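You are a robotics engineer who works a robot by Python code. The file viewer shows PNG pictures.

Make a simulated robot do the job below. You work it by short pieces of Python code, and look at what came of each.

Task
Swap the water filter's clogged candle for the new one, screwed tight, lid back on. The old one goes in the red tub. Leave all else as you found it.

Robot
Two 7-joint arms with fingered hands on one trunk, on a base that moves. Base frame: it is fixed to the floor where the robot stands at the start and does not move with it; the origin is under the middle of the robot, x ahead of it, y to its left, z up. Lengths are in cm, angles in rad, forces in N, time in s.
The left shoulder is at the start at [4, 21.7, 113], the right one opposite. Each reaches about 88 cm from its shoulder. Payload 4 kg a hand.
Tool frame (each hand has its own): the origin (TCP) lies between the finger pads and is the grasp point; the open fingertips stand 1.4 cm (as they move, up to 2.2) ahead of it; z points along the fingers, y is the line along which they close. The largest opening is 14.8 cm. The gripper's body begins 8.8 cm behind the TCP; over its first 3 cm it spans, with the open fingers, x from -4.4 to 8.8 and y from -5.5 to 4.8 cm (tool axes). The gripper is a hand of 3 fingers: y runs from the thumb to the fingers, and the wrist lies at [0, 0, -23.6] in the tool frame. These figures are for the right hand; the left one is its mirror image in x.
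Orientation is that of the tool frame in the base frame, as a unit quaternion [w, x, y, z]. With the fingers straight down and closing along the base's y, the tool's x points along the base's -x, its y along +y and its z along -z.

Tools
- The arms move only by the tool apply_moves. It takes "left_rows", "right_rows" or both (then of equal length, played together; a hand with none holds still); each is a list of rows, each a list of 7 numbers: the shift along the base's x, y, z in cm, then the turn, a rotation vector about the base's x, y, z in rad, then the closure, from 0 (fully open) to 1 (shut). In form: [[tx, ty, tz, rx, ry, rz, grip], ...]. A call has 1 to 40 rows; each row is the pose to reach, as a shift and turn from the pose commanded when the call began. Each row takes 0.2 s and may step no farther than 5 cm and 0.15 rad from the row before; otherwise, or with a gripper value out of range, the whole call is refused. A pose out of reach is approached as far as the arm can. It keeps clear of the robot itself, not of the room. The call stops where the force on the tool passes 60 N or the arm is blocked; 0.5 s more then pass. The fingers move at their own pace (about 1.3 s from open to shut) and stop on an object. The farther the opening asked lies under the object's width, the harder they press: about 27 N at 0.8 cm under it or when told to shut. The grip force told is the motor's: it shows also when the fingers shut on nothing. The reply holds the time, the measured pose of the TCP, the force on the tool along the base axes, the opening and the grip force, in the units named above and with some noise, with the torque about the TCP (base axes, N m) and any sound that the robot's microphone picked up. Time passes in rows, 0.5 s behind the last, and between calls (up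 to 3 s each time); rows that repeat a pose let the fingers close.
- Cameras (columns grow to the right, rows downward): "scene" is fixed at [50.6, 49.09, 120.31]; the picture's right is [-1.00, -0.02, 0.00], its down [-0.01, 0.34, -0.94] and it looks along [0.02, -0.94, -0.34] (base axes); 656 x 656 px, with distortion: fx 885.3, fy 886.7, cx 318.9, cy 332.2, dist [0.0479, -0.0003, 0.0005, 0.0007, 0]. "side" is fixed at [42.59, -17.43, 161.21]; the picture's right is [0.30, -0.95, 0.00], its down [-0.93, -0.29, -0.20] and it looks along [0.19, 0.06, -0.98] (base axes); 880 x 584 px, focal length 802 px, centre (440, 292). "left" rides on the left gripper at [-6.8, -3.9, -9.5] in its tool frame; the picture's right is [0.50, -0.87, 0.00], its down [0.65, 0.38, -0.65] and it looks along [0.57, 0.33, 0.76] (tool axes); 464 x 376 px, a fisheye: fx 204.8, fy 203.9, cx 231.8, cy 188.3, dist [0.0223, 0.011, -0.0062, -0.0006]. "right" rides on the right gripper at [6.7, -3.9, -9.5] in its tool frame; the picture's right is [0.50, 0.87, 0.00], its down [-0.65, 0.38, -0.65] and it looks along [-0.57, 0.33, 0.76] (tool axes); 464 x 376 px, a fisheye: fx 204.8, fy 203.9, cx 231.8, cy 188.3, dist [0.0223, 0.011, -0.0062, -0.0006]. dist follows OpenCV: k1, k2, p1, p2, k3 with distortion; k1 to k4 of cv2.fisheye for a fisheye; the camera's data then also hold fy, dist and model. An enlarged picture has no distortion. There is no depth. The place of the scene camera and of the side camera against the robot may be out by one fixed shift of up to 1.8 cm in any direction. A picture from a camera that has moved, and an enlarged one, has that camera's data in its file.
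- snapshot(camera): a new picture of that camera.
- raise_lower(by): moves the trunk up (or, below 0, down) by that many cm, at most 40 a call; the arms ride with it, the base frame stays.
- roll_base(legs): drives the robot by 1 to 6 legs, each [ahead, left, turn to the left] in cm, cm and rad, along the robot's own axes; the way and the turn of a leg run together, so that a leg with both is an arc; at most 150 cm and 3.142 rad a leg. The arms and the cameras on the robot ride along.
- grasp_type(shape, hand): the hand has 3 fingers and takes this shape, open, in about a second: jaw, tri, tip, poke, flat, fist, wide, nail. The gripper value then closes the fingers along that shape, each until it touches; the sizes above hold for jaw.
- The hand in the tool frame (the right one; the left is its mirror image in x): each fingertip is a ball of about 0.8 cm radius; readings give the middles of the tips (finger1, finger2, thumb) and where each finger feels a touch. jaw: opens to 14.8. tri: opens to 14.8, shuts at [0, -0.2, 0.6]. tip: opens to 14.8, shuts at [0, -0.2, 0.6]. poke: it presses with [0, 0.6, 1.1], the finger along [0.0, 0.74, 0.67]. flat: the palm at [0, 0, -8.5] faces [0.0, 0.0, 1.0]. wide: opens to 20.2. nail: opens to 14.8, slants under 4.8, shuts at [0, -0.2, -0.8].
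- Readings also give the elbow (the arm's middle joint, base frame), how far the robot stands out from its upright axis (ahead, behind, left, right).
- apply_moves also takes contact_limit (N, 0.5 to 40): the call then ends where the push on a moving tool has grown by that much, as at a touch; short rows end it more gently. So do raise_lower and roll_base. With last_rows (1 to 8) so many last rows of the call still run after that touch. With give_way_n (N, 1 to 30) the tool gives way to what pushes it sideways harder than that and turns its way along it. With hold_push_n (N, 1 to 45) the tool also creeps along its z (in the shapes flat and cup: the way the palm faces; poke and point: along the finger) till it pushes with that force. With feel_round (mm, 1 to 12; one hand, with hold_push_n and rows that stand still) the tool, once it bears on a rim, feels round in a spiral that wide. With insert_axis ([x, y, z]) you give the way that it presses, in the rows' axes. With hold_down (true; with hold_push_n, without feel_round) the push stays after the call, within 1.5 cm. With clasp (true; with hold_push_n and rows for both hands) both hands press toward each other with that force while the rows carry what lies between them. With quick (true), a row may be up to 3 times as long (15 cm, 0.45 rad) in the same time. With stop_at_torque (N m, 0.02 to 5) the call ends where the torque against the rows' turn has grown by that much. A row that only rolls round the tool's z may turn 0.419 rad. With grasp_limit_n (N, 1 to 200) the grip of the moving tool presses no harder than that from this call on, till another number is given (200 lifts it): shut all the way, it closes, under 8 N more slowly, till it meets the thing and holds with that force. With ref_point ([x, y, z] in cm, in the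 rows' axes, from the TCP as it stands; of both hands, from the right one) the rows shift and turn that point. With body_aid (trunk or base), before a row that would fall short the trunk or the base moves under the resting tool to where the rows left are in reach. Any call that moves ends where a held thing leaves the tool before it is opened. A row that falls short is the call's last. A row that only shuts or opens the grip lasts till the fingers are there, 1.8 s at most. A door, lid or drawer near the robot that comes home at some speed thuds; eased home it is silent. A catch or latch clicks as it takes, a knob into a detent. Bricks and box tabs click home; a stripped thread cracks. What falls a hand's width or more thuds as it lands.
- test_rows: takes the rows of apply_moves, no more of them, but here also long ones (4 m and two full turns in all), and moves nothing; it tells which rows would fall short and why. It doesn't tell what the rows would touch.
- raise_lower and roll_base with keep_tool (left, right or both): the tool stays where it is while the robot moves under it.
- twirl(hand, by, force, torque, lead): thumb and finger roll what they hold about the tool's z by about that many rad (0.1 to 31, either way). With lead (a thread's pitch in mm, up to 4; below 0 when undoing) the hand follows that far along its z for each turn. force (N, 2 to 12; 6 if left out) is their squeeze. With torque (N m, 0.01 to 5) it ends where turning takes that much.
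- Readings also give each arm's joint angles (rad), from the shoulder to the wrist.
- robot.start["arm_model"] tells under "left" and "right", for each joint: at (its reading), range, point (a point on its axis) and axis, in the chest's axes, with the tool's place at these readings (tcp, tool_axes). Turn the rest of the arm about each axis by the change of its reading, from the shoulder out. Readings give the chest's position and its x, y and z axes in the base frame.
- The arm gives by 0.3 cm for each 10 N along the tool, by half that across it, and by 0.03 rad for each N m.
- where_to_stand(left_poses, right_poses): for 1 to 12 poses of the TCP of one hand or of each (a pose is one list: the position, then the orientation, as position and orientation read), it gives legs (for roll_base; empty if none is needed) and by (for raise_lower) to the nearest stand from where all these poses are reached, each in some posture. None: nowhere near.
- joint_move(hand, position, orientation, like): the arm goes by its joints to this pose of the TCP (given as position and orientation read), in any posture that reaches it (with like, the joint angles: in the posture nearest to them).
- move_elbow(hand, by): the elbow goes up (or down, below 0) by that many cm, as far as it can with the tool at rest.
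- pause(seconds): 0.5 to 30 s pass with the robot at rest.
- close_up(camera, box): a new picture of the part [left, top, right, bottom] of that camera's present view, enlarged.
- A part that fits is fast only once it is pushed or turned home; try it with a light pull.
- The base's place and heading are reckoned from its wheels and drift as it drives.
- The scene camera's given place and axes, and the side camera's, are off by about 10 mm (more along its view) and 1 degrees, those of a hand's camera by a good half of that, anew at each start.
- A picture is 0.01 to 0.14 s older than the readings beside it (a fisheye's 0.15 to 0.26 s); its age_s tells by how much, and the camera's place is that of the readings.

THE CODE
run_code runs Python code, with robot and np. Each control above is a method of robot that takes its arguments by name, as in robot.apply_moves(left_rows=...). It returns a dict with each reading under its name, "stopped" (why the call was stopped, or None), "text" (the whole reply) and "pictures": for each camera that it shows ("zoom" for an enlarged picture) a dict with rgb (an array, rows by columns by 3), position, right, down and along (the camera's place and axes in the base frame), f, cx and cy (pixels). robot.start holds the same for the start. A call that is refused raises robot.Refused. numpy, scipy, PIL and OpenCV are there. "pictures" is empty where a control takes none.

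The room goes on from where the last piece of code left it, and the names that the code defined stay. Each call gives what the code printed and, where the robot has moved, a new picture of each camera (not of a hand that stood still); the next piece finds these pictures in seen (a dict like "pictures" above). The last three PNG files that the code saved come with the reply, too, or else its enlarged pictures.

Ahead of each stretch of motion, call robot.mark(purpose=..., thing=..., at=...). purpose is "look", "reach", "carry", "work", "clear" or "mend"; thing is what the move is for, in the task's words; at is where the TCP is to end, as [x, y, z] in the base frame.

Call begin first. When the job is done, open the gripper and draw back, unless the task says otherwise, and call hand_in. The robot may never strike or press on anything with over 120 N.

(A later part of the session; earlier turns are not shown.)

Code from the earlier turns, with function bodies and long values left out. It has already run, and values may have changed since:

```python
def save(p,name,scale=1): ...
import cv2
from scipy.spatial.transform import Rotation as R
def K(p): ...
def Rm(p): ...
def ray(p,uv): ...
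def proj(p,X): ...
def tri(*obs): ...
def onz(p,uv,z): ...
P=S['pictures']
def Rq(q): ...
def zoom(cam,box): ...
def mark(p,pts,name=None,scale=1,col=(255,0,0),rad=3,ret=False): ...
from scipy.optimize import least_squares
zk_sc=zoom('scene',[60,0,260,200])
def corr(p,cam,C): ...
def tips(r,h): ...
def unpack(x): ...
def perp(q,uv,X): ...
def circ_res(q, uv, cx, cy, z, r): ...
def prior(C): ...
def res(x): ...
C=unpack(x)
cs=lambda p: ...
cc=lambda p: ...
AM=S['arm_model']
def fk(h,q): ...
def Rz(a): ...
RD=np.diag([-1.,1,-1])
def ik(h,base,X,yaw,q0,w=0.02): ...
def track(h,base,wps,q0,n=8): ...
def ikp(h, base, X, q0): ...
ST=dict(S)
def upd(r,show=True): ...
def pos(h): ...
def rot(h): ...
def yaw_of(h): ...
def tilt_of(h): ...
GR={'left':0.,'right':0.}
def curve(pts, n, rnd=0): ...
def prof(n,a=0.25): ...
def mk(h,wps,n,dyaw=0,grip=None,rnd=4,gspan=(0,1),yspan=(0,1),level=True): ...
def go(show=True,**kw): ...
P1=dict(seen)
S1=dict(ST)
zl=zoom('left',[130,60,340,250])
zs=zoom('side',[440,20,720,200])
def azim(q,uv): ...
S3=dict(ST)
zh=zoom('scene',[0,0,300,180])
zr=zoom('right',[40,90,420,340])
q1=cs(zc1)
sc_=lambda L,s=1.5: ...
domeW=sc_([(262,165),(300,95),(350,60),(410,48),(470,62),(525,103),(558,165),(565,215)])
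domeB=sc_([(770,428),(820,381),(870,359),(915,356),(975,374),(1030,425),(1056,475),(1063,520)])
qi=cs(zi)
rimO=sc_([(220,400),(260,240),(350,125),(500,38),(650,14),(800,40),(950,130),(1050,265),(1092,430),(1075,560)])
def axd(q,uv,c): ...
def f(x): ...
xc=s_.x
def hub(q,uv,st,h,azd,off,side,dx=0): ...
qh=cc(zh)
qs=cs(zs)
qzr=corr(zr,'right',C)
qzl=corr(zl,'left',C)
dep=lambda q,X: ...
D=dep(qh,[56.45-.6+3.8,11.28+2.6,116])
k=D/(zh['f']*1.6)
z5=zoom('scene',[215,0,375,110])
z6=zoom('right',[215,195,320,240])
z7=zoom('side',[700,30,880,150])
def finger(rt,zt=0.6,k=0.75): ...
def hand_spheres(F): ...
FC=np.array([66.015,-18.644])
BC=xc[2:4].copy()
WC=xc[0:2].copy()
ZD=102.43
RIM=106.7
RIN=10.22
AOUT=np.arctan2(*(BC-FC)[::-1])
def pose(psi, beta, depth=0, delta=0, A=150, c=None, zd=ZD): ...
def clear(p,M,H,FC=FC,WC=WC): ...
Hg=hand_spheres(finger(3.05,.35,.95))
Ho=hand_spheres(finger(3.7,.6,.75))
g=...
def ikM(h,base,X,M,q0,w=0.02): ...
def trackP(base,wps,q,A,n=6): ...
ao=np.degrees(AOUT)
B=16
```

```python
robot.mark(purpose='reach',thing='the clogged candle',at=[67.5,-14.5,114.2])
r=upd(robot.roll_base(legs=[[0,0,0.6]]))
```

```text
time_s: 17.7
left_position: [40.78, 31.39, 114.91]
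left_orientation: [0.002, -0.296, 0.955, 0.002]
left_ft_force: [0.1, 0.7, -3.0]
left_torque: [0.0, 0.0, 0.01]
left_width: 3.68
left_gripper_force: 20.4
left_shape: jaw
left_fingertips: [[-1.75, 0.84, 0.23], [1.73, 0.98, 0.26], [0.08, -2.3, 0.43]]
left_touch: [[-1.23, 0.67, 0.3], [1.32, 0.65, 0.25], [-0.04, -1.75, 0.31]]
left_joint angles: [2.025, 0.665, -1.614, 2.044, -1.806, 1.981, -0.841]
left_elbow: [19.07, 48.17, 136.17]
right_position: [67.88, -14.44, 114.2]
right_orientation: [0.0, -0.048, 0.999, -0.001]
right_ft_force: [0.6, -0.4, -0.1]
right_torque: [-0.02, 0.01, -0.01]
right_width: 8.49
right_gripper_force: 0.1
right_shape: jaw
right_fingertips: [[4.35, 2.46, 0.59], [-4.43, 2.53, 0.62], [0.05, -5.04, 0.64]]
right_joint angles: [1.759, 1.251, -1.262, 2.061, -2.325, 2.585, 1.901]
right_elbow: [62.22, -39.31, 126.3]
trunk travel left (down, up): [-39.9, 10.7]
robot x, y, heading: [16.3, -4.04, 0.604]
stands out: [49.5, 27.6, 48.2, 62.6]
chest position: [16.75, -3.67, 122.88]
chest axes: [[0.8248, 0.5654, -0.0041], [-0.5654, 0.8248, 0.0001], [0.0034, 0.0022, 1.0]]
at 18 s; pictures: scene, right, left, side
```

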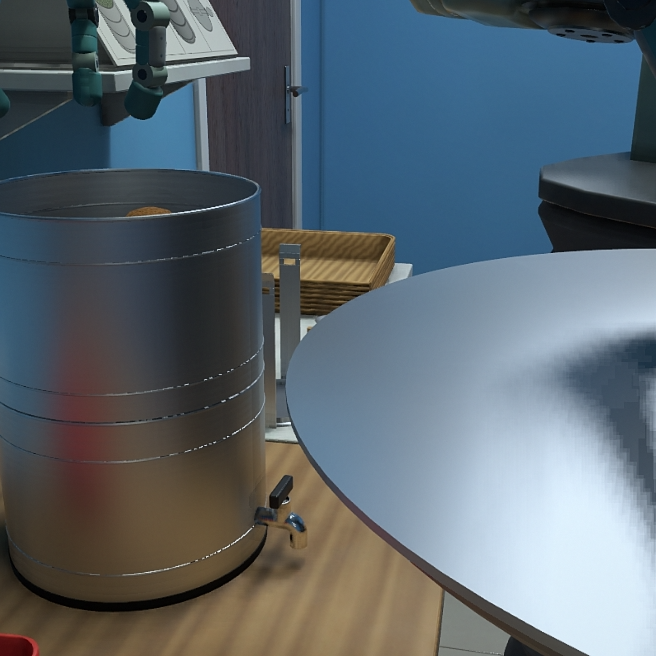

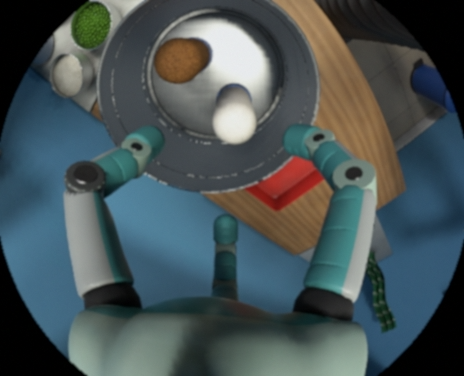

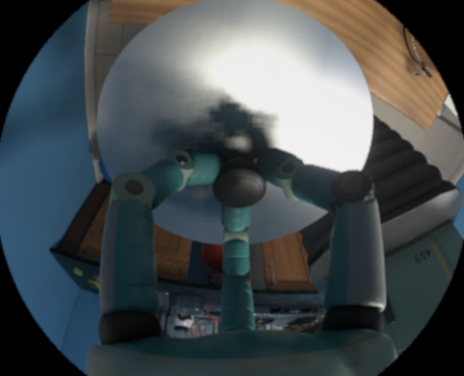

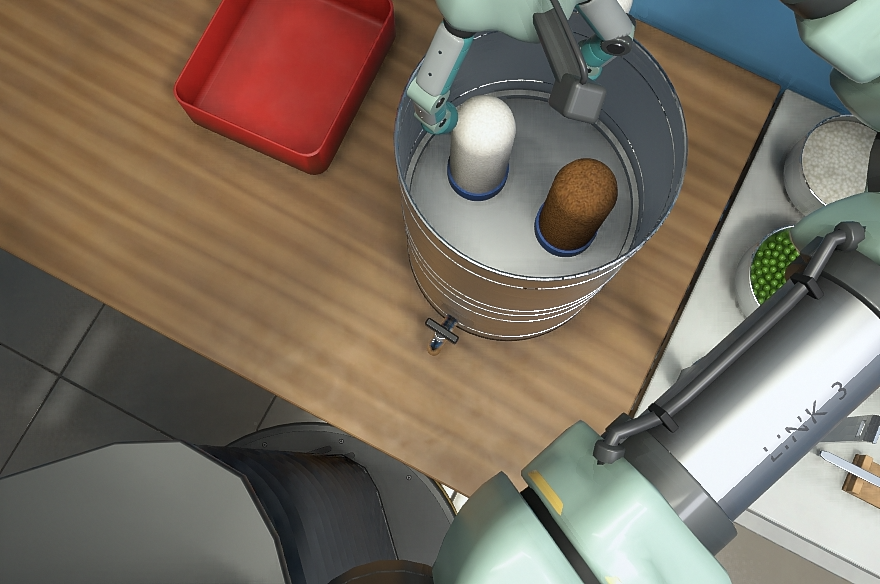

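```python
P4=dict(seen);S4=dict(ST)
za4=zoom('right',[110,10,320,200]);g=(255*(za4['rgb']/255.)**0.8).astype(np.uint8);save(g,'z1.png',2.4)
zs4=zoom('side',[395,10,655,180]);save(zs4,'z2.png',1.5)
zc4=zoom('scene',[0,0,280,240]);g=(255*(zc4['rgb']/255.)**0.6).astype(np.uint8);save(g,'z3.png',1.7)
print({a:b for a,b in za4.items() if a!='rgb'})
print(proj(corr(za4,'right',C),[np.r_[BC,ZD]+[.6,0,0],np.r_[WC,ZD]+[.6,0,0]]+tips(ST,'right'))*2.4)
print(proj(cs(zs4),tips(ST,'right'))*1.5);print(proj(cc(zc4),tips(ST,'right'))*1.7)
```

```text
{'position': array([ 61.62, -18.88, 123.7 ]), 'right': array([-0.581,  0.814, -0.001]), 'down': array([0.617, 0.441, 0.652]), 'along': array([ 0.531,  0.378, -0.758]), 'f': 298.5, 'cx': 278.8, 'cy': 427.2, 'age_s': 0.236}
[[ 431.793  462.473]
 [ 666.423  768.13 ]
 [ 932.203  867.422]
 [ 663.007 1167.87 ]
 [ 389.42   864.944]]
[[ 257.486  496.21 ]
 [ 383.935 -135.88 ]
 [ 916.035  289.466]]
[[513.866 413.849]
 [-52.53  418.859]
 [318.452 383.619]]
at 18 s; pictures: z1.png, z2.png, z3.png
```

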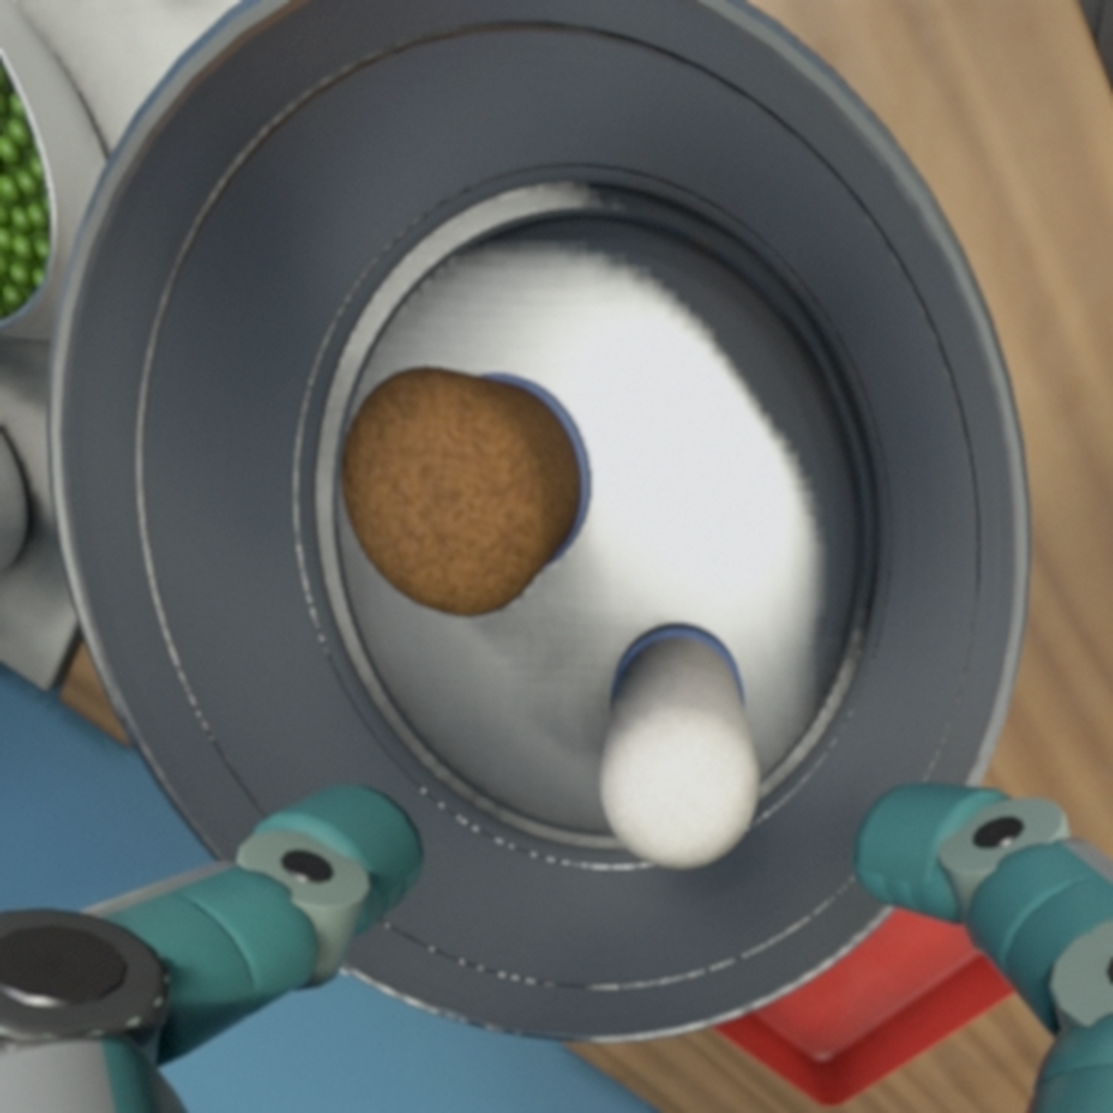

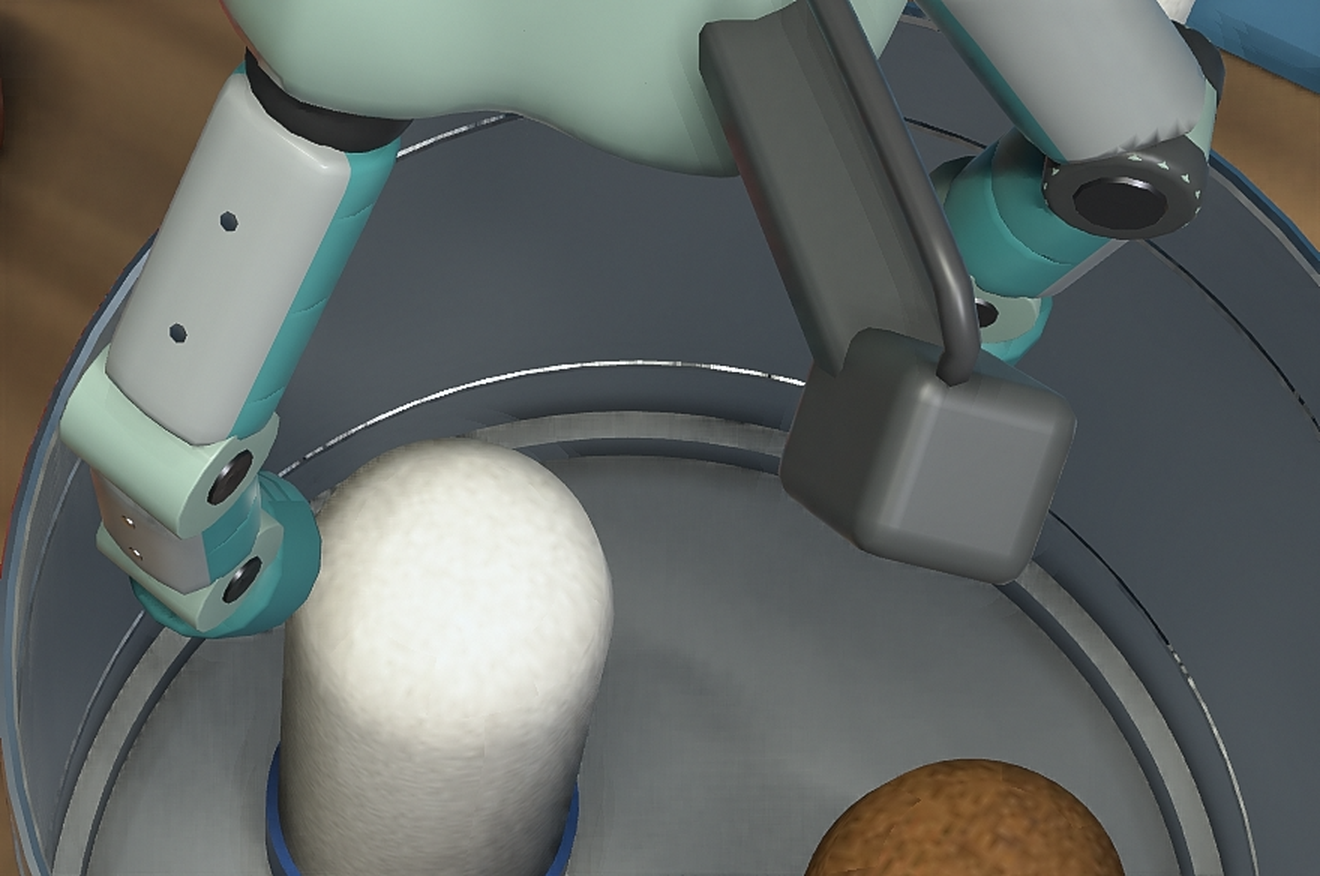

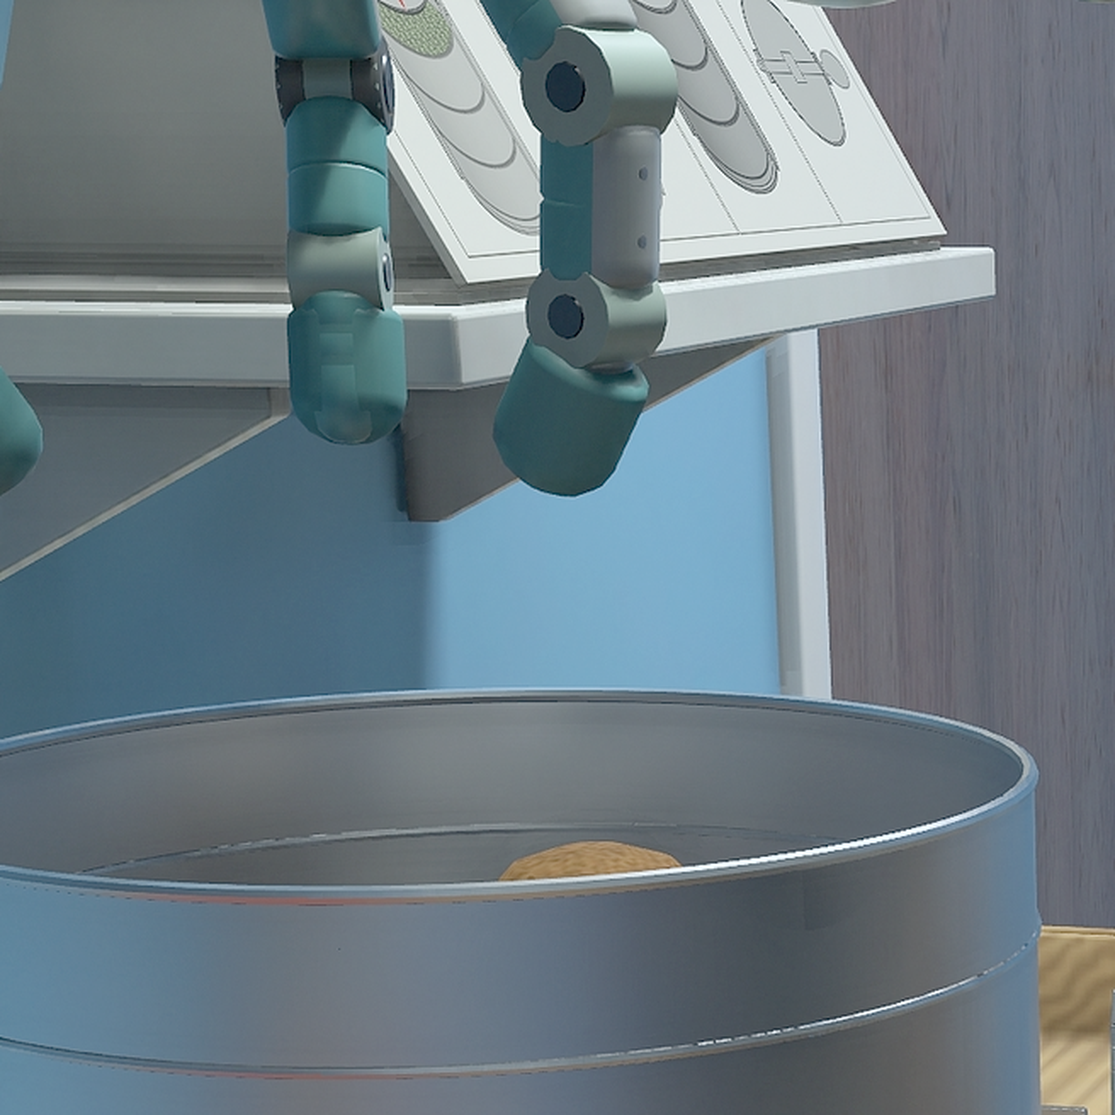

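```python
U=lambda uv,s:((uv[0]+.5)/s-.5,(uv[1]+.5)/s-.5)
AZ={'f1':30,'f2':150,'th':-90}
HUB=[('right',za4,U((307,866),2.4),'th','d'),('right',za4,U((55,965),2.4),'th','K'),('right',za4,U((998,832),2.4),'f1','d'),
     ('side',zs4,U((231,476),1.5),'f1','k'),('side',zs4,U((243,579),1.5),'f1','d'),('side',zs4,U((1120,205),1.5),'th','K'),('side',zs4,U((978,314),1.5),'th','d'),
     ('scene',zc4,U((565,87),1.7),'f1','k'),('scene',zc4,U((565,316),1.7),'f1','d'),('scene',zc4,U((390,88),1.7),'th','K'),('scene',zc4,U((390,272),1.7),'th','d')]
zk4=zoom('right',[300,120,400,220]);zt4=zoom('right',[190,190,270,300])
g=np.hstack([zk4['rgb'],zt4['rgb']]);save((255*(g/255.)**0.7).astype(np.uint8),'z1.png',1.5)
rimR=[U(p,2.4) for p in [(100,190),(60,320),(50,450),(68,590),(125,735),(400,995),(500,1029),(600,1040),(700,1030),(800,991),(880,925),(995,750),(1025,620),(1030,500),(1005,350),(930,190),(830,68)]]
domeBR=[U(p,2.4) for p in [(420,367),(375,388),(348,435),(345,490),(362,543),(405,593),(460,615),(505,607)]]
domeWR=[U(p,2.4) for p in [(601,780),(610,825),(645,859),(690,867),(730,851),(753,815),(759,775)]]
footBR=[U(p,2.4) for p in [(510,374),(550,392),(578,428),(591,480),(583,525)]]
rimS=[U(p,1.7) for p in [(100,718),(300,696),(500,688),(700,691),(850,705),(960,728)]]
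topS=[U(p,1.7) for p in [(520,861),(550,847),(595,841),(640,847),(670,857)]]
p4=np.array(S4['right_position']);M4=Rq(S4['right_orientation']).as_matrix()
def hubX(p,M,fn,kind,fp,o):
    a=np.radians(AZ[fn]);er=M@[np.cos(a),np.sin(a),0];ez=M[:,2];n=np.cross(ez,er)
    r_,z_,w=(fp[0],fp[1],fp[4]) if kind=='k' else (fp[0],fp[1],fp[6]) if kind=='K' else (fp[2],fp[3],fp[5])
    X=p+er*r_+ez*z_
    return X+n*w*np.sign(n@(o-X))
def f(x):
    off=x[:3];C2=dict(C);C2['right']=x[3:9];fp=x[9:16];b=x[16:18];w=x[18:20];zd_,rc=x[20:22];fc=x[22:24];ro,zr_=x[24:26]
    o=list((x[3:6]-C['right'][:3])/[.35,.35,.6])+list((x[6:9]-C['right'][3:])/.006)+list((fp-[6.45,-4.35,6.15,-1.1,1,.9,1.1])/[.25,.2,.2,.15,.15,.15,.2])+[off[2]/.2]
    def cam(p,c):
        q=corr(p,c,C2)
        if c=='right': q['position']=q['position']-off
        return q
    for c,p,uv,fn,kind in HUB:
        q=cam(p,c);o+=list(perp(q,uv,hubX(p4-off,M4,fn,kind,fp,q['position']))/(.05 if c=='right' else .1))
    q=cam(za4,'right')
    o+=[circ_res(q,uv,fc[0],fc[1],zr_,ro)/.07 for uv in rimR]
    o+=[(np.linalg.norm(perp(q,uv,np.r_[b,zd_]))-rc)/.05 for uv in domeBR]+[(np.linalg.norm(perp(q,uv,np.r_[w,zd_]))-rc)/.05 for uv in domeWR]
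    o+=[circ_res(q,uv,b[0],b[1],94.0,2.7)/.1 for uv in footBR]
    o+=[(np.linalg.norm(perp(q1,uv,np.r_[b,zd_]))-rc)/.05 for uv in domeB]+[(np.linalg.norm(perp(q1,uv,np.r_[w,zd_]))-rc)/.05 for uv in domeW]
    o+=[circ_res(qi,uv,fc[0],fc[1],zr_,ro)/.07 for uv in rimO]
    qq=cc(zc4);o+=[circ_res(qq,uv,fc[0],fc[1],zr_+.1,ro-.1)/.1 for uv in rimS]+[(np.linalg.norm(perp(qq,uv,np.r_[b,zd_]))-rc)/.08 for uv in topS]
    o+=list(((b+w)/2-fc)/.04)
    return np.array(o)
s_=least_squares(f,np.r_[.7,0,0,C['right'],6.45,-4.35,6.15,-1.1,1,.9,1.1,BC,WC,ZD,2.47,FC,10.45,106.6],loss='soft_l1');x4=s_.x
print(s_.cost,len(s_.fun));print('off',x4[:3],'cam',x4[3:9],'finger',x4[9:16]);print(x4[16:]);print(np.round(s_.fun,1))
print(np.sqrt(np.diag(np.linalg.inv(s_.jac.T@s_.jac))))
```

```text
48.32368334506865 123
off [0.375 0.152 0.011] cam [ 0.524  0.002 -0.677 -0.028  0.029 -0.009] finger [ 6.692 -4.429  6.047 -1.01   0.969  0.882  1.056]
[ 64.743 -23.037  67.48  -14.289 102.223   2.465  66.082 -18.685  10.406
 106.628]
[ 1.2  0.5 -0.5 -4.4  4.9 -1.4  1.  -0.4 -0.5  0.6 -0.2 -0.1 -0.2  0.1
 -0.6 -1.8 -0.1  1.   5.2 -1.4  1.6  4.2  2.8 -1.9 -0.1 -0.9  0.7 -1.5
  0.1 -0.6 -1.2 -0.3 -0.9 -4.9 -0.3 -0.8 -0.1  1.   1.8  0.4  0.2 -0.1
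 -0.   0.7  0.1  0.1 -2.3 -0.9 -0.5  0.1  1.1  1.3 -1.6 -1.8 -1.5  0.4
  1.5 -0.2  0.6 -0.1  0.2  0.5 -0.3 -0.6 -0.3 -0.2 -0.1  0.   0.3  0.1
  0.3  0.8 -0.5  0.2 -0.   0.2  1.2 -0.3 -0.2  0.9  0.8  0.3 -0.8 -1.9
 -0.3 -0.1  0.6  0.5 -0.  -1.  -0.2  0.5 -1.1 -0.1  0.3  0.3 -0.2 -0.4
 -0.3  0.3 -0.   0.2 -0.4 -0.4 -0.1  0.2 -0.1 -0.5  0.7  2.   0.7  0.5
  0.2  0.2 -0.1 -0.5 -0.2 -0.5 -0.8 -0.   1.3  0.7  0.5]
[0.091 0.097 0.121 0.182 0.144 0.155 0.006 0.01  0.005 0.126 0.131 0.097
 0.126 0.12  0.093 0.104 0.037 0.027 0.038 0.025 0.06  0.022 0.037 0.027
 0.037 0.048]
at 18 s; pictures: z1.png
```

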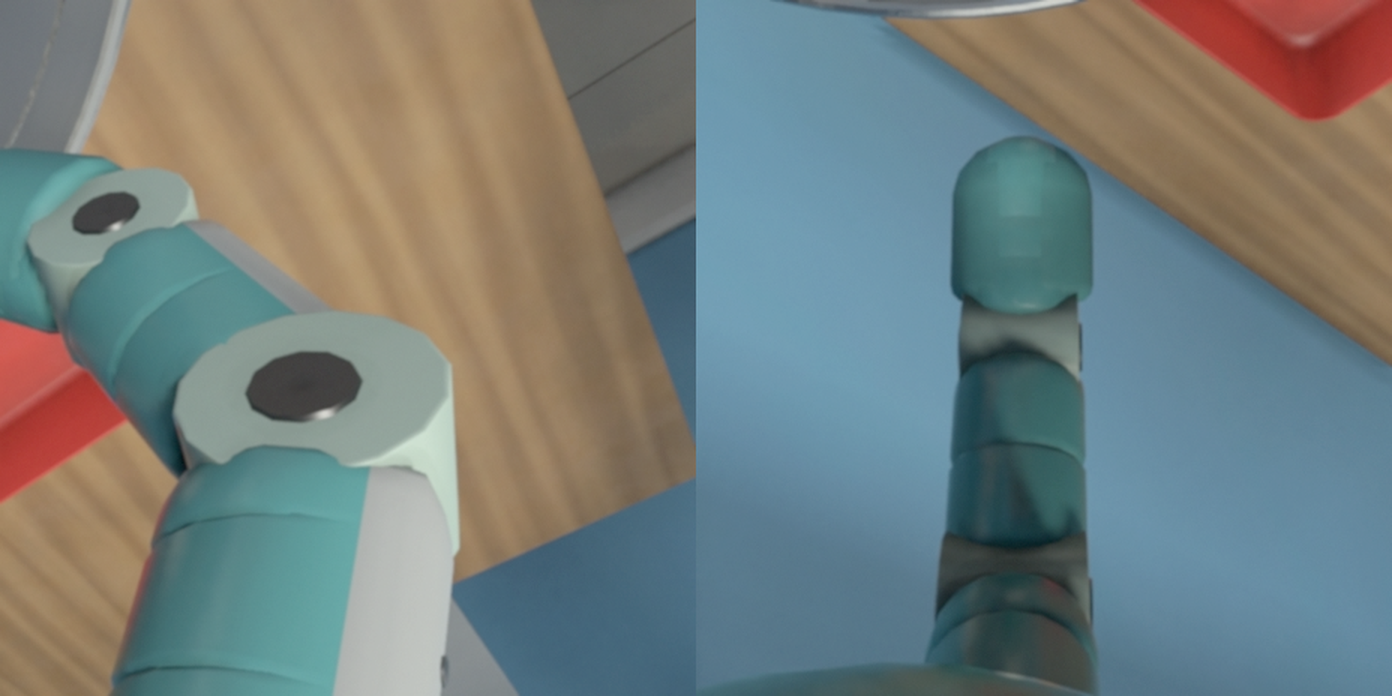

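```python
HUB=[('right',za4,U((307,866),2.4),'th','d'),('right',za4,U((55,965),2.4),'th','k'),('right',za4,U((998,832),2.4),'f1','d'),('right',zk4,U((304,386),1.5),'f1','k'),
     ('side',zs4,U((231,476),1.5),'f1','k'),('side',zs4,U((243,579),1.5),'f1','d'),('side',zs4,U((1120,205),1.5),'th','k'),('side',zs4,U((978,314),1.5),'th','d'),
     ('scene',zc4,U((565,87),1.7),'f1','k'),('scene',zc4,U((565,316),1.7),'f1','d'),('scene',zc4,U((390,88),1.7),'th','k'),('scene',zc4,U((390,272),1.7),'th','d')]
TIPS=[('right',za4,[U(p,2.4) for p in [(370,790),(405,812),(423,850),(410,885)]],'th'),
      ('right',za4,[U(p,2.4) for p in [(900,786),(870,812),(855,850),(862,885)]],'f1'),
      ('right',zt4,[U((u-696,v),1.5) for u,v in [(953,195),(975,153),(1020,136),(1065,150),(1091,190)]],'f2'),
      ('scene',zc4,[U(p,1.7) for p in [(494,430),(505,465),(540,491),(575,496),(605,483)]],'f1'),
      ('scene',zc4,[U(p,1.7) for p in [(291,395),(305,428),(348,445),(388,433),(406,400)]],'th'),
      ('scene',zc4,[U(p,1.7) for p in [(35,415),(43,440),(32,470),(5,490)]],'f2'),
      ('side',zs4,[U(p,1.5) for p in [(270,473),(305,497),(321,540),(312,585)]],'f1')]
def hubX(p,M,fn,kind,fp,o):
    i=0 if fn=='f1' else 1
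    a=np.radians(AZ[fn])+fp[12+i];er=M@[np.cos(a),np.sin(a),0];ez=M[:,2];n=np.cross(ez,er)
    v=fp[6*i:6*i+6];r_,z_,w=v[:3] if kind=='k' else v[3:]
    X=p+er*r_+ez*z_
    return X+n*w*np.sign(n@(o-X))
fp0=np.array([6.45,-4.35,1,6.15,-1.1,.9,6.6,-4.35,1.1,6,-1.1,.9,0,0])
def f(x):
    off=x[:3];C2=dict(C);C2['right']=x[3:9];fp=x[9:23];b=x[23:25];w=x[25:27];zd_,rc=x[27:29];fc=x[29:31];ro,zr_=x[31:33];dy=x[33];rt,tr,tz=x[34:37]
    Ry=Rz(dy);pp=p4-off;MM=Ry@M4
    o=list((x[3:6]-C['right'][:3])/[.4,.4,.8])+list((x[6:9]-C['right'][3:])/.008)+list((fp-fp0)/np.r_[[.5,.5,.15]*4,.02,.02])+[off[2]/.2,dy/.01,(rt-.95)/.1,tr/.15,tz/.15]
    def cam(p,c):
        q=corr(p,c,C2)
        if c=='right':
            q['position']=pp+Ry@(q['position']-p4)
            for k in('right','down','along'): q[k]=Ry@q[k]
        return q
    for c,p,uv,fn,kind in HUB:
        q=cam(p,c);o+=list(perp(q,uv,hubX(pp,MM,fn,kind,fp,q['position']))/(.05 if c=='right' else .1))
    for c,p,uvs,fn in TIPS:
        a=np.radians(AZ[fn]);X=pp+MM@[(5.05+tr)*np.cos(a),(5.05+tr)*np.sin(a),.6+tz];q=cam(p,c)
        o+=[(np.linalg.norm(perp(q,uv,X))-rt)/.1 for uv in uvs]
    q=cam(za4,'right')
    o+=[circ_res(q,uv,fc[0],fc[1],zr_,ro)/.07 for uv in rimR]
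    o+=[(np.linalg.norm(perp(q,uv,np.r_[b,zd_]))-rc)/.05 for uv in domeBR]+[(np.linalg.norm(perp(q,uv,np.r_[w,zd_]))-rc)/.05 for uv in domeWR]
    o+=[circ_res(q,uv,b[0],b[1],94.0,2.7)/.1 for uv in footBR]
    o+=[(np.linalg.norm(perp(q1,uv,np.r_[b,zd_]))-rc)/.05 for uv in domeB]+[(np.linalg.norm(perp(q1,uv,np.r_[w,zd_]))-rc)/.05 for uv in domeW]
    o+=[circ_res(qi,uv,fc[0],fc[1],zr_,ro)/.07 for uv in rimO]
    qq=cc(zc4);o+=[circ_res(qq,uv,fc[0],fc[1],zr_+.1,ro-.1)/.1 for uv in rimS]+[(np.linalg.norm(perp(qq,uv,np.r_[b,zd_]))-rc)/.08 for uv in topS]
    o+=list(((b+w)/2-fc)/.04)
    return np.array(o)
s_=least_squares(f,np.r_[.7,0,0,C['right'],fp0,BC,WC,ZD,2.47,FC,10.45,106.6,0,.95,0,0],loss='soft_l1');x4=s_.x
print(s_.cost,len(s_.fun));print('off',x4[:3],'cam',x4[3:9],'\nfinger',x4[9:23]);print(x4[23:]);print(np.round(s_.fun,1))
print(np.sqrt(np.diag(np.linalg.inv(s_.jac.T@s_.jac))))
```

```text
45.54297870283176 168
off [0.434 0.382 0.094] cam [ 1.011  0.381 -0.531 -0.036  0.038  0.005] 
finger [ 6.5   -4.433  0.823  6.18  -1.045  0.81   6.455 -4.55   0.97   5.419
 -1.329  0.888  0.013 -0.014]
[ 64.738 -23.035  67.473 -14.279 102.216   2.473  66.057 -18.681  10.429
 106.636  -0.011   0.992   0.225   0.194]
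[ 2.3  1.4 -0.2 -4.3  4.8  0.8  0.1 -0.2 -1.2  0.1  0.1 -0.6 -0.3 -0.4
 -0.9 -1.2 -0.5 -0.1  0.6 -0.7  0.5 -1.1  0.4  1.5  1.3  0.3  0.3  0.1
 -0.2  0.3 -0.4  0.   0.4  0.3  0.1 -0.   0.  -0.3 -0.6 -0.2 -0.4 -1.2
 -0.3 -0.2 -1.1 -0.1 -0.7 -1.1 -0.3 -0.  -0.   0.2  0.3  0.1 -0.2  0.1
  0.   1.1  0.   0.  -0.1  0.3 -0.  -0.2 -1.   0.6 -0.1 -0.2  0.1  1.4
  2.2  1.9  1.2  0.1  0.1 -0.  -0.3  0.2  0.6  0.7  0.3 -1.2 -1.2 -0.5
 -0.   0.4 -0.1 -0.6  0.3 -0.5 -1.7 -2.3 -1.1 -0.5  0.3  1.6  2.  -1.
 -1.4 -1.3  0.5  1.6  0.   1.   0.3  0.5  0.7 -0.3 -0.8 -0.1 -0.2 -0.2
 -0.1  0.2  0.1  0.5  1.2 -0.9  0.1  0.1  0.6  1.5 -0.2 -0.2  1.7  1.
 -0.1 -1.6 -3.  -0.4 -0.2  0.6  0.5 -0.  -1.  -0.2  0.4 -1.4 -0.3  0.2
  0.2 -0.2 -0.3 -0.2  0.4 -0.5 -0.1 -0.6 -0.5 -0.2  0.2 -0.2 -0.6  0.5
  1.7  0.6  0.5  0.1  0.  -0.3 -0.7 -0.2 -0.5 -0.8 -0.1  1.3  1.2  0.6]
[0.037 0.076 0.152 0.11  0.12  0.14  0.004 0.008 0.005 0.066 0.169 0.087
 0.063 0.174 0.082 0.099 0.179 0.131 0.082 0.172 0.103 0.012 0.019 0.036
 0.027 0.038 0.026 0.061 0.022 0.037 0.028 0.036 0.048 0.007 0.047 0.061
 0.16 ]
at 18 s; pictures: none, as the robot has not moved
```

```python
def warp(src,dst):
    h,w=dst['rgb'].shape[:2];u,v=np.meshgrid(np.arange(w),np.arange(h))
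    d=np.stack([(u-dst['cx'])/dst['f'],(v-dst['cy'])/dst.get('fy',dst['f']),np.ones_like(u,float)],-1).reshape(-1,3)
    s2=dict(src,position=np.zeros(3),right=[1,0,0],down=[0,1,0],along=[0,0,1])
    m=proj(s2,d).reshape(h,w,2).astype(np.float32);return cv2.remap(src['rgb'],m[...,0],m[...,1],cv2.INTER_CUBIC)
W=warp(P4['right'],za4)
a=cv2.cvtColor(W,cv2.COLOR_RGB2GRAY).astype(np.float32);b=cv2.cvtColor(za4['rgb'],cv2.COLOR_RGB2GRAY).astype(np.float32)
for (y0,x0) in((120,110),(240,220),(300,60),(300,330)):
    print(cv2.phaseCorrelate(a[y0:y0+128,x0:x0+128],b[y0:y0+128,x0:x0+128],cv2.createHanningWindow((128,128),cv2.CV_32F)))
def circ(c,z,r,n=48): t=np.linspace(0,2*np.pi,n);return np.stack([c[0]+r*np.cos(t),c[1]+r*np.sin(t),z+0*t],1)
def line(a,b,n=25): return np.linspace(a,b,n)
MODEL=np.vstack([circ(FC,106.6,10.43),circ(FC,78,10.4),circ(BC,102.3,2.47,16),circ(WC,102.3,2.47,16),line([37.7,-32.7,78],[49.5,28.8,78]),line([37.7,-32.7,78],[91.8,-42.8,78]),line([91.8,-42.8,78],[105,27,78]),[[54.6,-13.5,84.6],[53.7,-16.5,84.6]]])
C0=dict(C);C0['right']=np.zeros(6)
for nm,p,off in(('z1.png',P['right'],0),('z2.png',P1['right'],.6),('z3.png',P4['right'],.7)):
    mark(p,proj(corr(p,'right',C0),MODEL+[off,0,0]),nm,2.4,rad=2)
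```

```text
((0.01388744781336726, -0.09333604381981786), 0.979004554101266)
((0.6319949694725224, -0.06956235508081932), 1.112477020244114)
((0.2615784302493296, 0.498003907156793), 0.9711844676639885)
((0.19149476995335135, 0.3615887387847039), 0.9702935982495546)
at 18 s; pictures: z1.png, z2.png, z3.png
```

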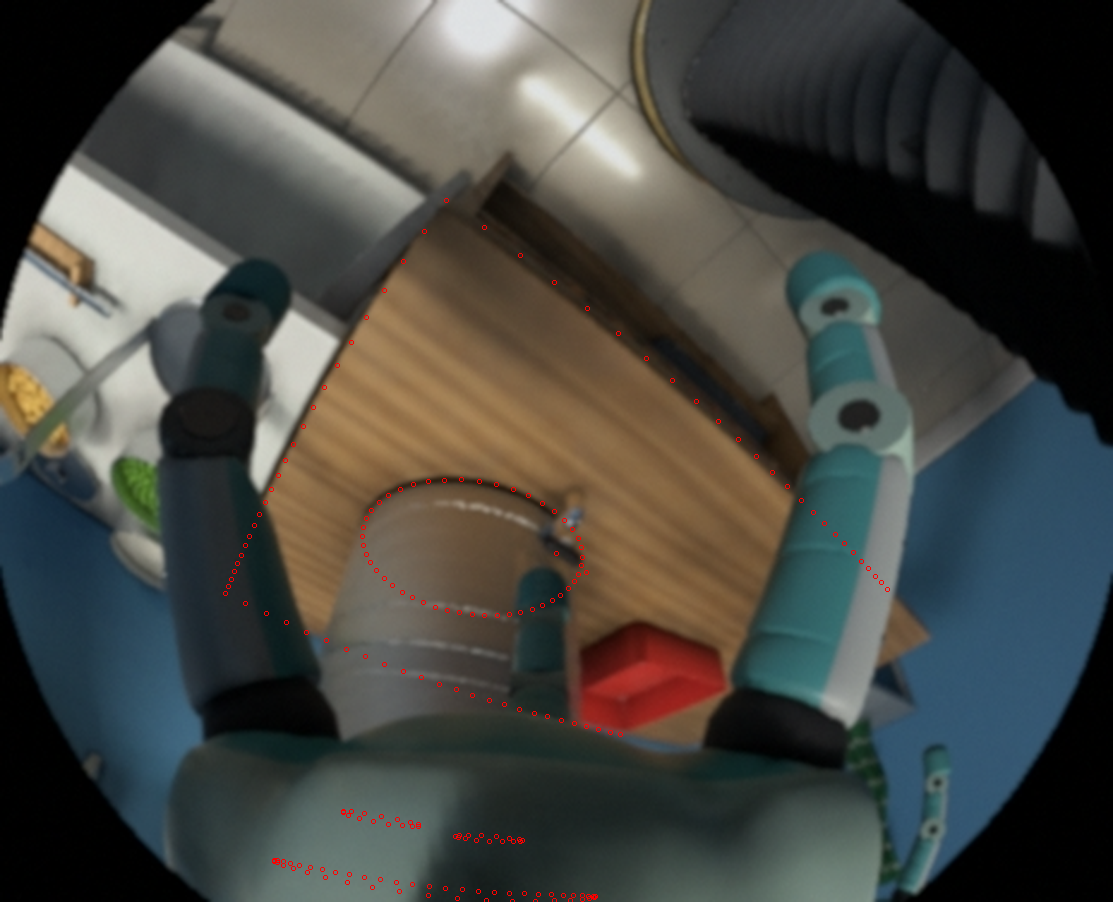

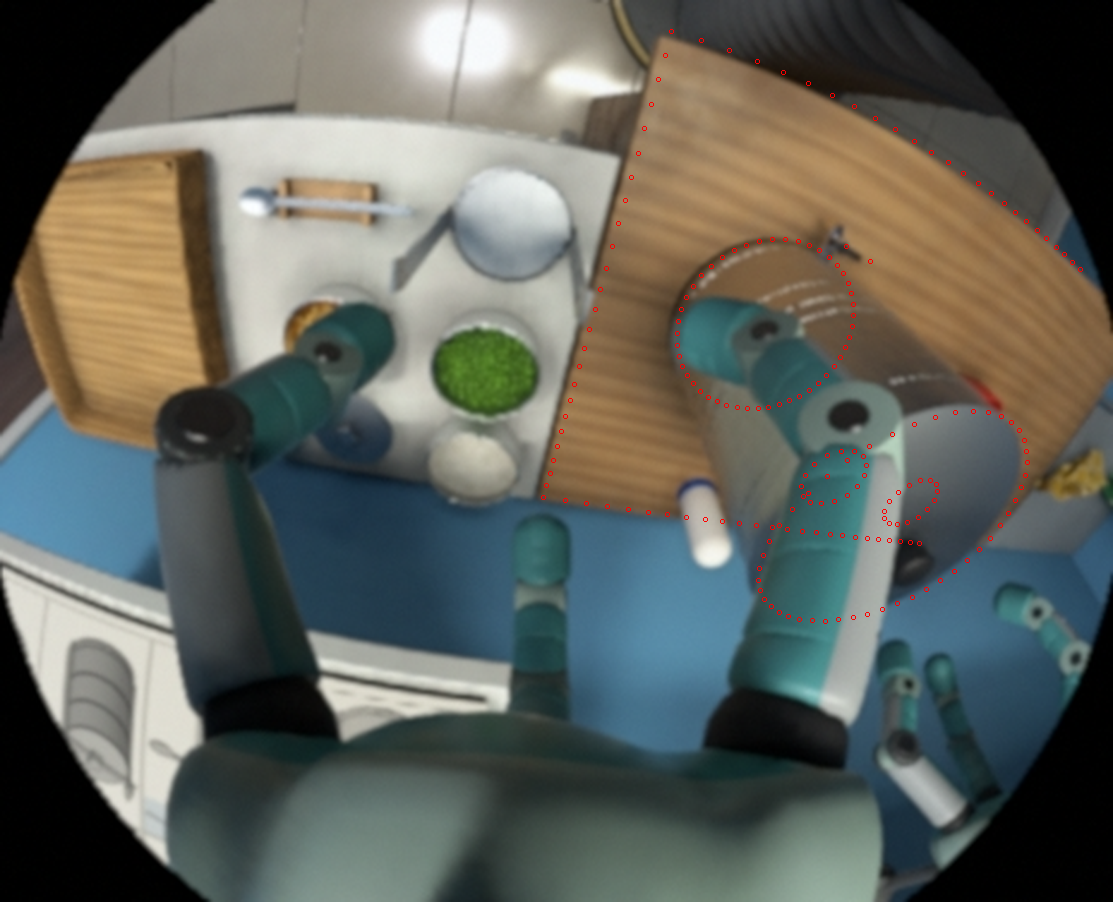

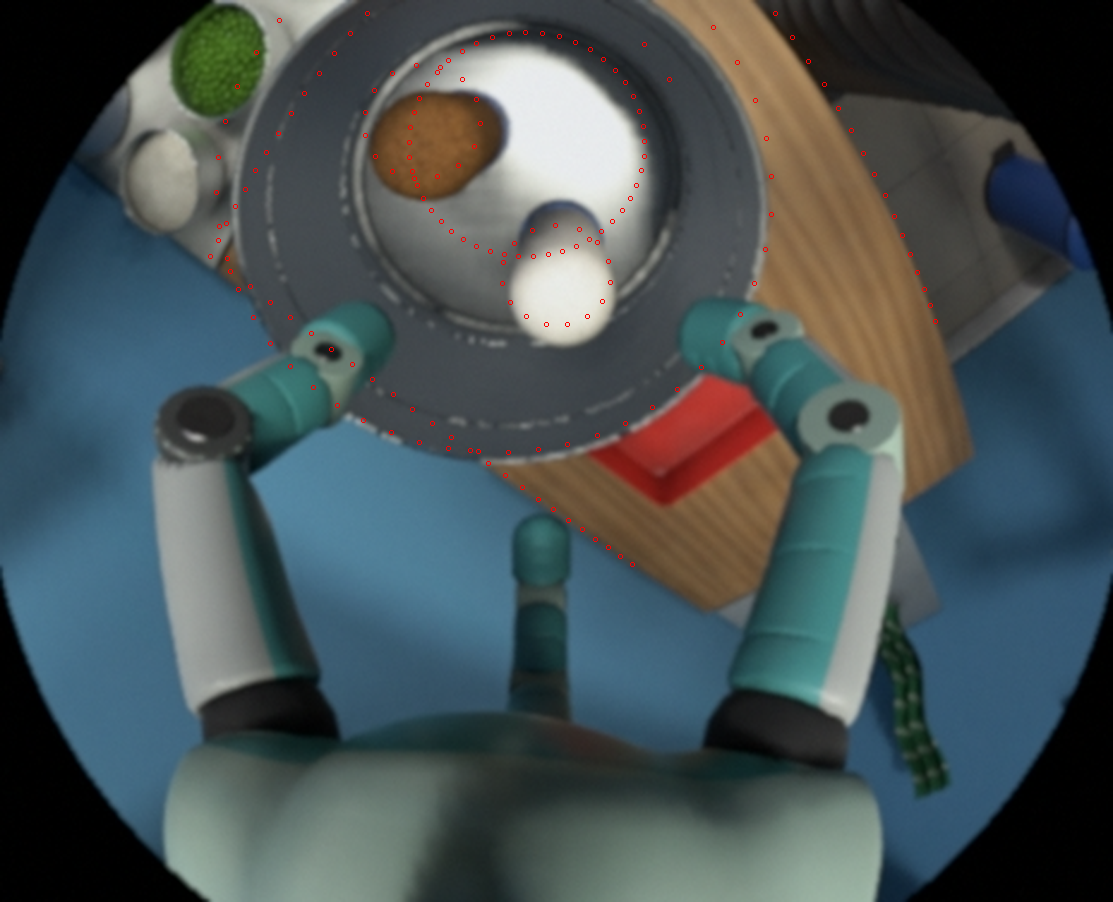

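```python
from scipy.spatial.transform import Slerp
def rows_from(h,PM,grips):
    p0=pos(h);R0=rot(h);rows=[];prev=np.zeros(3)
    for (p,M),g in zip(PM,grips):
        rv=(R.from_matrix(M)*R0.inv()).as_rotvec();a=np.linalg.norm(rv)
        if a>1e-6:
            alt=rv/a*(a-2*np.pi)
            if np.linalg.norm(alt-prev)<np.linalg.norm(rv-prev): rv=alt
        prev=rv;rows.append([float(v) for v in np.r_[p-p0,rv,g]])
    d=np.diff(np.vstack([np.zeros(7),rows]),axis=0)
    print(h,len(rows),'rows, max step %.2f cm %.3f rad'%(np.linalg.norm(d[:,:3],axis=1).max(),np.linalg.norm(d[:,3:6],axis=1).max()))
    return rows
def travel(h,wps,M1,n,grip=None,rnd=4,rspan=(0,1),gspan=(0,1)):
    X,u=curve([pos(h)]+list(wps),n,rnd);sl=Slerp([0,1],R.concatenate([rot(h),R.from_matrix(M1)]))
    g0=GR[h];g1=g0 if grip is None else grip;sp=lambda s,a:float(np.clip((s-a[0])/(a[1]-a[0]),0,1))
    return [(x,sl(sp(s,rspan)).as_matrix()) for x,s in zip(X,u)],[g0+(g1-g0)*sp(s,gspan) for s in u]
OFF=np.array([.7,.35]);B=np.radians(16);GA=np.radians(48)
Ho=hand_spheres(finger(3.9,.6,.7))
p1,M1=pose(AOUT-GA,B,0,0,30,c=BC+OFF,zd=106.6)
PM,gs=travel('right',[p1+[0,0,4],p1],M1,10,grip=0.57,rnd=4,rspan=(0,1))
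print([ (min(c[0]),c[1]) for c in [clear(p,M,Ho,FC+OFF,WC+OFF) for p,M in PM]])
rows=rows_from('right',PM,gs)
t=robot.test_rows(right_rows=rows);print(t['text'])
```

```text
[(6.46, 8.03), (6.5, 7.33), (6.8, 6.58), (7.06, 6.0), (5.85, 5.57), (4.56, 5.11), (3.28, 4.53), (2.14, 3.8), (1.39, 3.0), (1.26, 2.66)]
right 10 rows, max step 1.48 cm 0.110 rad
every row is in reach
right fingertips at the last pose, as now bent (base frame): [[61.0, -24.9, 107.7], [65.8, -17.8, 105.6], [69.5, -25.7, 105.6]]
at 18 s; pictures: scene, side
```

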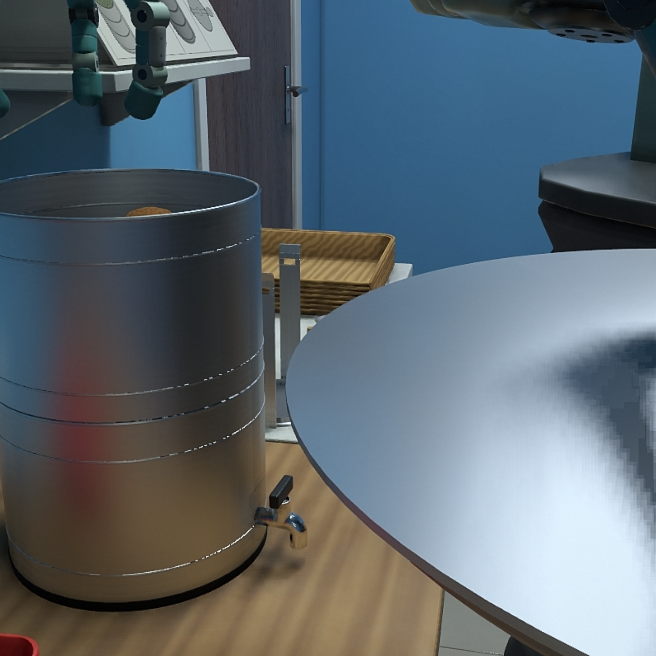

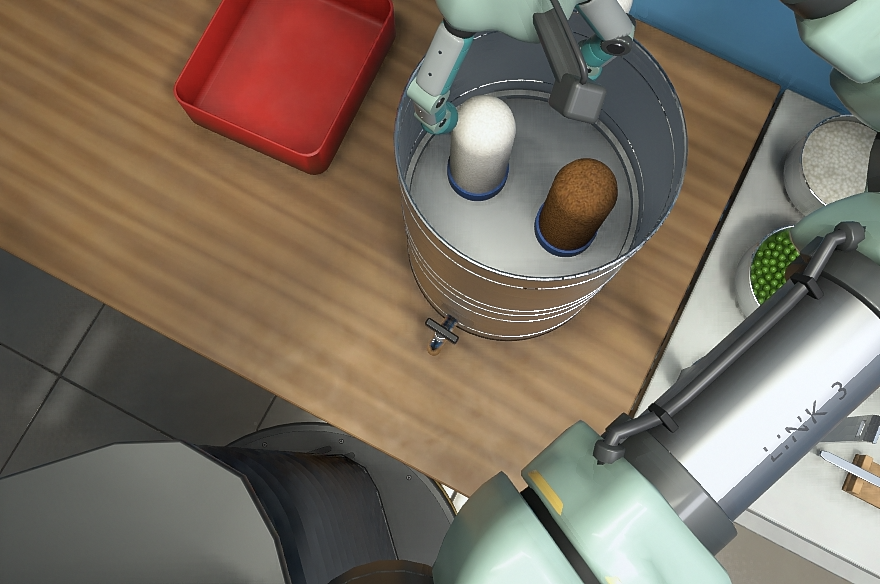

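```python
robot.mark(purpose='reach',thing='the clogged candle',at=[float(v) for v in p1])
r=go(right_rows=rows)
P5=dict(seen);S5=dict(ST)
za5=zoom('right',[140,60,330,260]);g=(255*(za5['rgb']/255.)**0.8).astype(np.uint8);save(g,'z1.png',2.4)
zs5=zoom('side',[470,60,730,280]);save(zs5,'z2.png',1.5)
zc5=zoom('scene',[30,40,280,260]);g=(255*(zc5['rgb']/255.)**0.6).astype(np.uint8);save(g,'z3.png',1.7)
print(proj(corr(za5,'right',C),[np.r_[BC+OFF,102.3],np.r_[WC+OFF,102.3]]+tips(ST,'right'))*2.4)
print(proj(cs(zs5),np.array(tips(ST,'right'))-np.r_[OFF,0])*1.5);print(proj(cc(zc5),np.array(tips(ST,'right'))-np.r_[OFF,0])*1.7)
```

```text
time_s: 20.1
left_position: [40.93, 31.33, 114.94]
left_orientation: [0.002, -0.297, 0.955, 0.003]
left_ft_force: [0.0, 0.5, -1.9]
left_torque: [-0.03, 0.02, 0.0]
left_width: 3.68
left_gripper_force: 20.0
left_shape: jaw
left_fingertips: [[-1.75, 0.84, 0.23], [1.73, 0.98, 0.26], [0.08, -2.3, 0.43]]
left_touch: [[-1.2, 0.61, 0.26], [1.3, 0.64, 0.29], [-0.01, -1.73, 0.41]]
left_joint angles: [2.025, 0.665, -1.616, 2.042, -1.806, 1.981, -0.843]
left_elbow: [19.07, 48.17, 136.17]
right_position: [65.61, -22.65, 106.93]
right_orientation: [-0.14, -0.457, 0.878, 0.006]
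right_ft_force: [1.1, 0.4, -0.4]
right_torque: [-0.04, 0.03, 0.0]
right_width: 6.42
right_gripper_force: 0.1
right_shape: jaw
right_fingertips: [[3.38, 1.96, 0.65], [-3.4, 2.03, 0.51], [-0.03, -3.97, 0.6]]
right_joint angles: [1.74, 1.433, -1.518, 2.032, -2.26, 2.541, 0.866]
right_elbow: [58.54, -44.56, 124.59]
right joints allow a turn about the tool's z of: [2.269, -3.84]
trunk travel left (down, up): [-39.9, 10.7]
robot x, y, heading: [16.31, -4.04, 0.604]
stands out: [49.6, 27.6, 48.0, 64.3]
chest position: [16.67, -3.71, 122.75]
chest axes: [[0.8248, 0.5654, -0.0039], [-0.5654, 0.8248, 0.0011], [0.0038, 0.0013, 1.0]]
[[472.059 592.66 ]
 [408.233 974.053]
 [785.789 583.684]
 [525.784 896.342]
 [242.848 586.415]]
[[691.665 631.906]
 [427.245 384.542]
 [800.541 331.689]]
[[725.407 637.803]
 [459.228 778.665]
 [367.8   719.557]]
at 20 s; pictures: scene, right, side, z1.png, z2.png, z3.png
```

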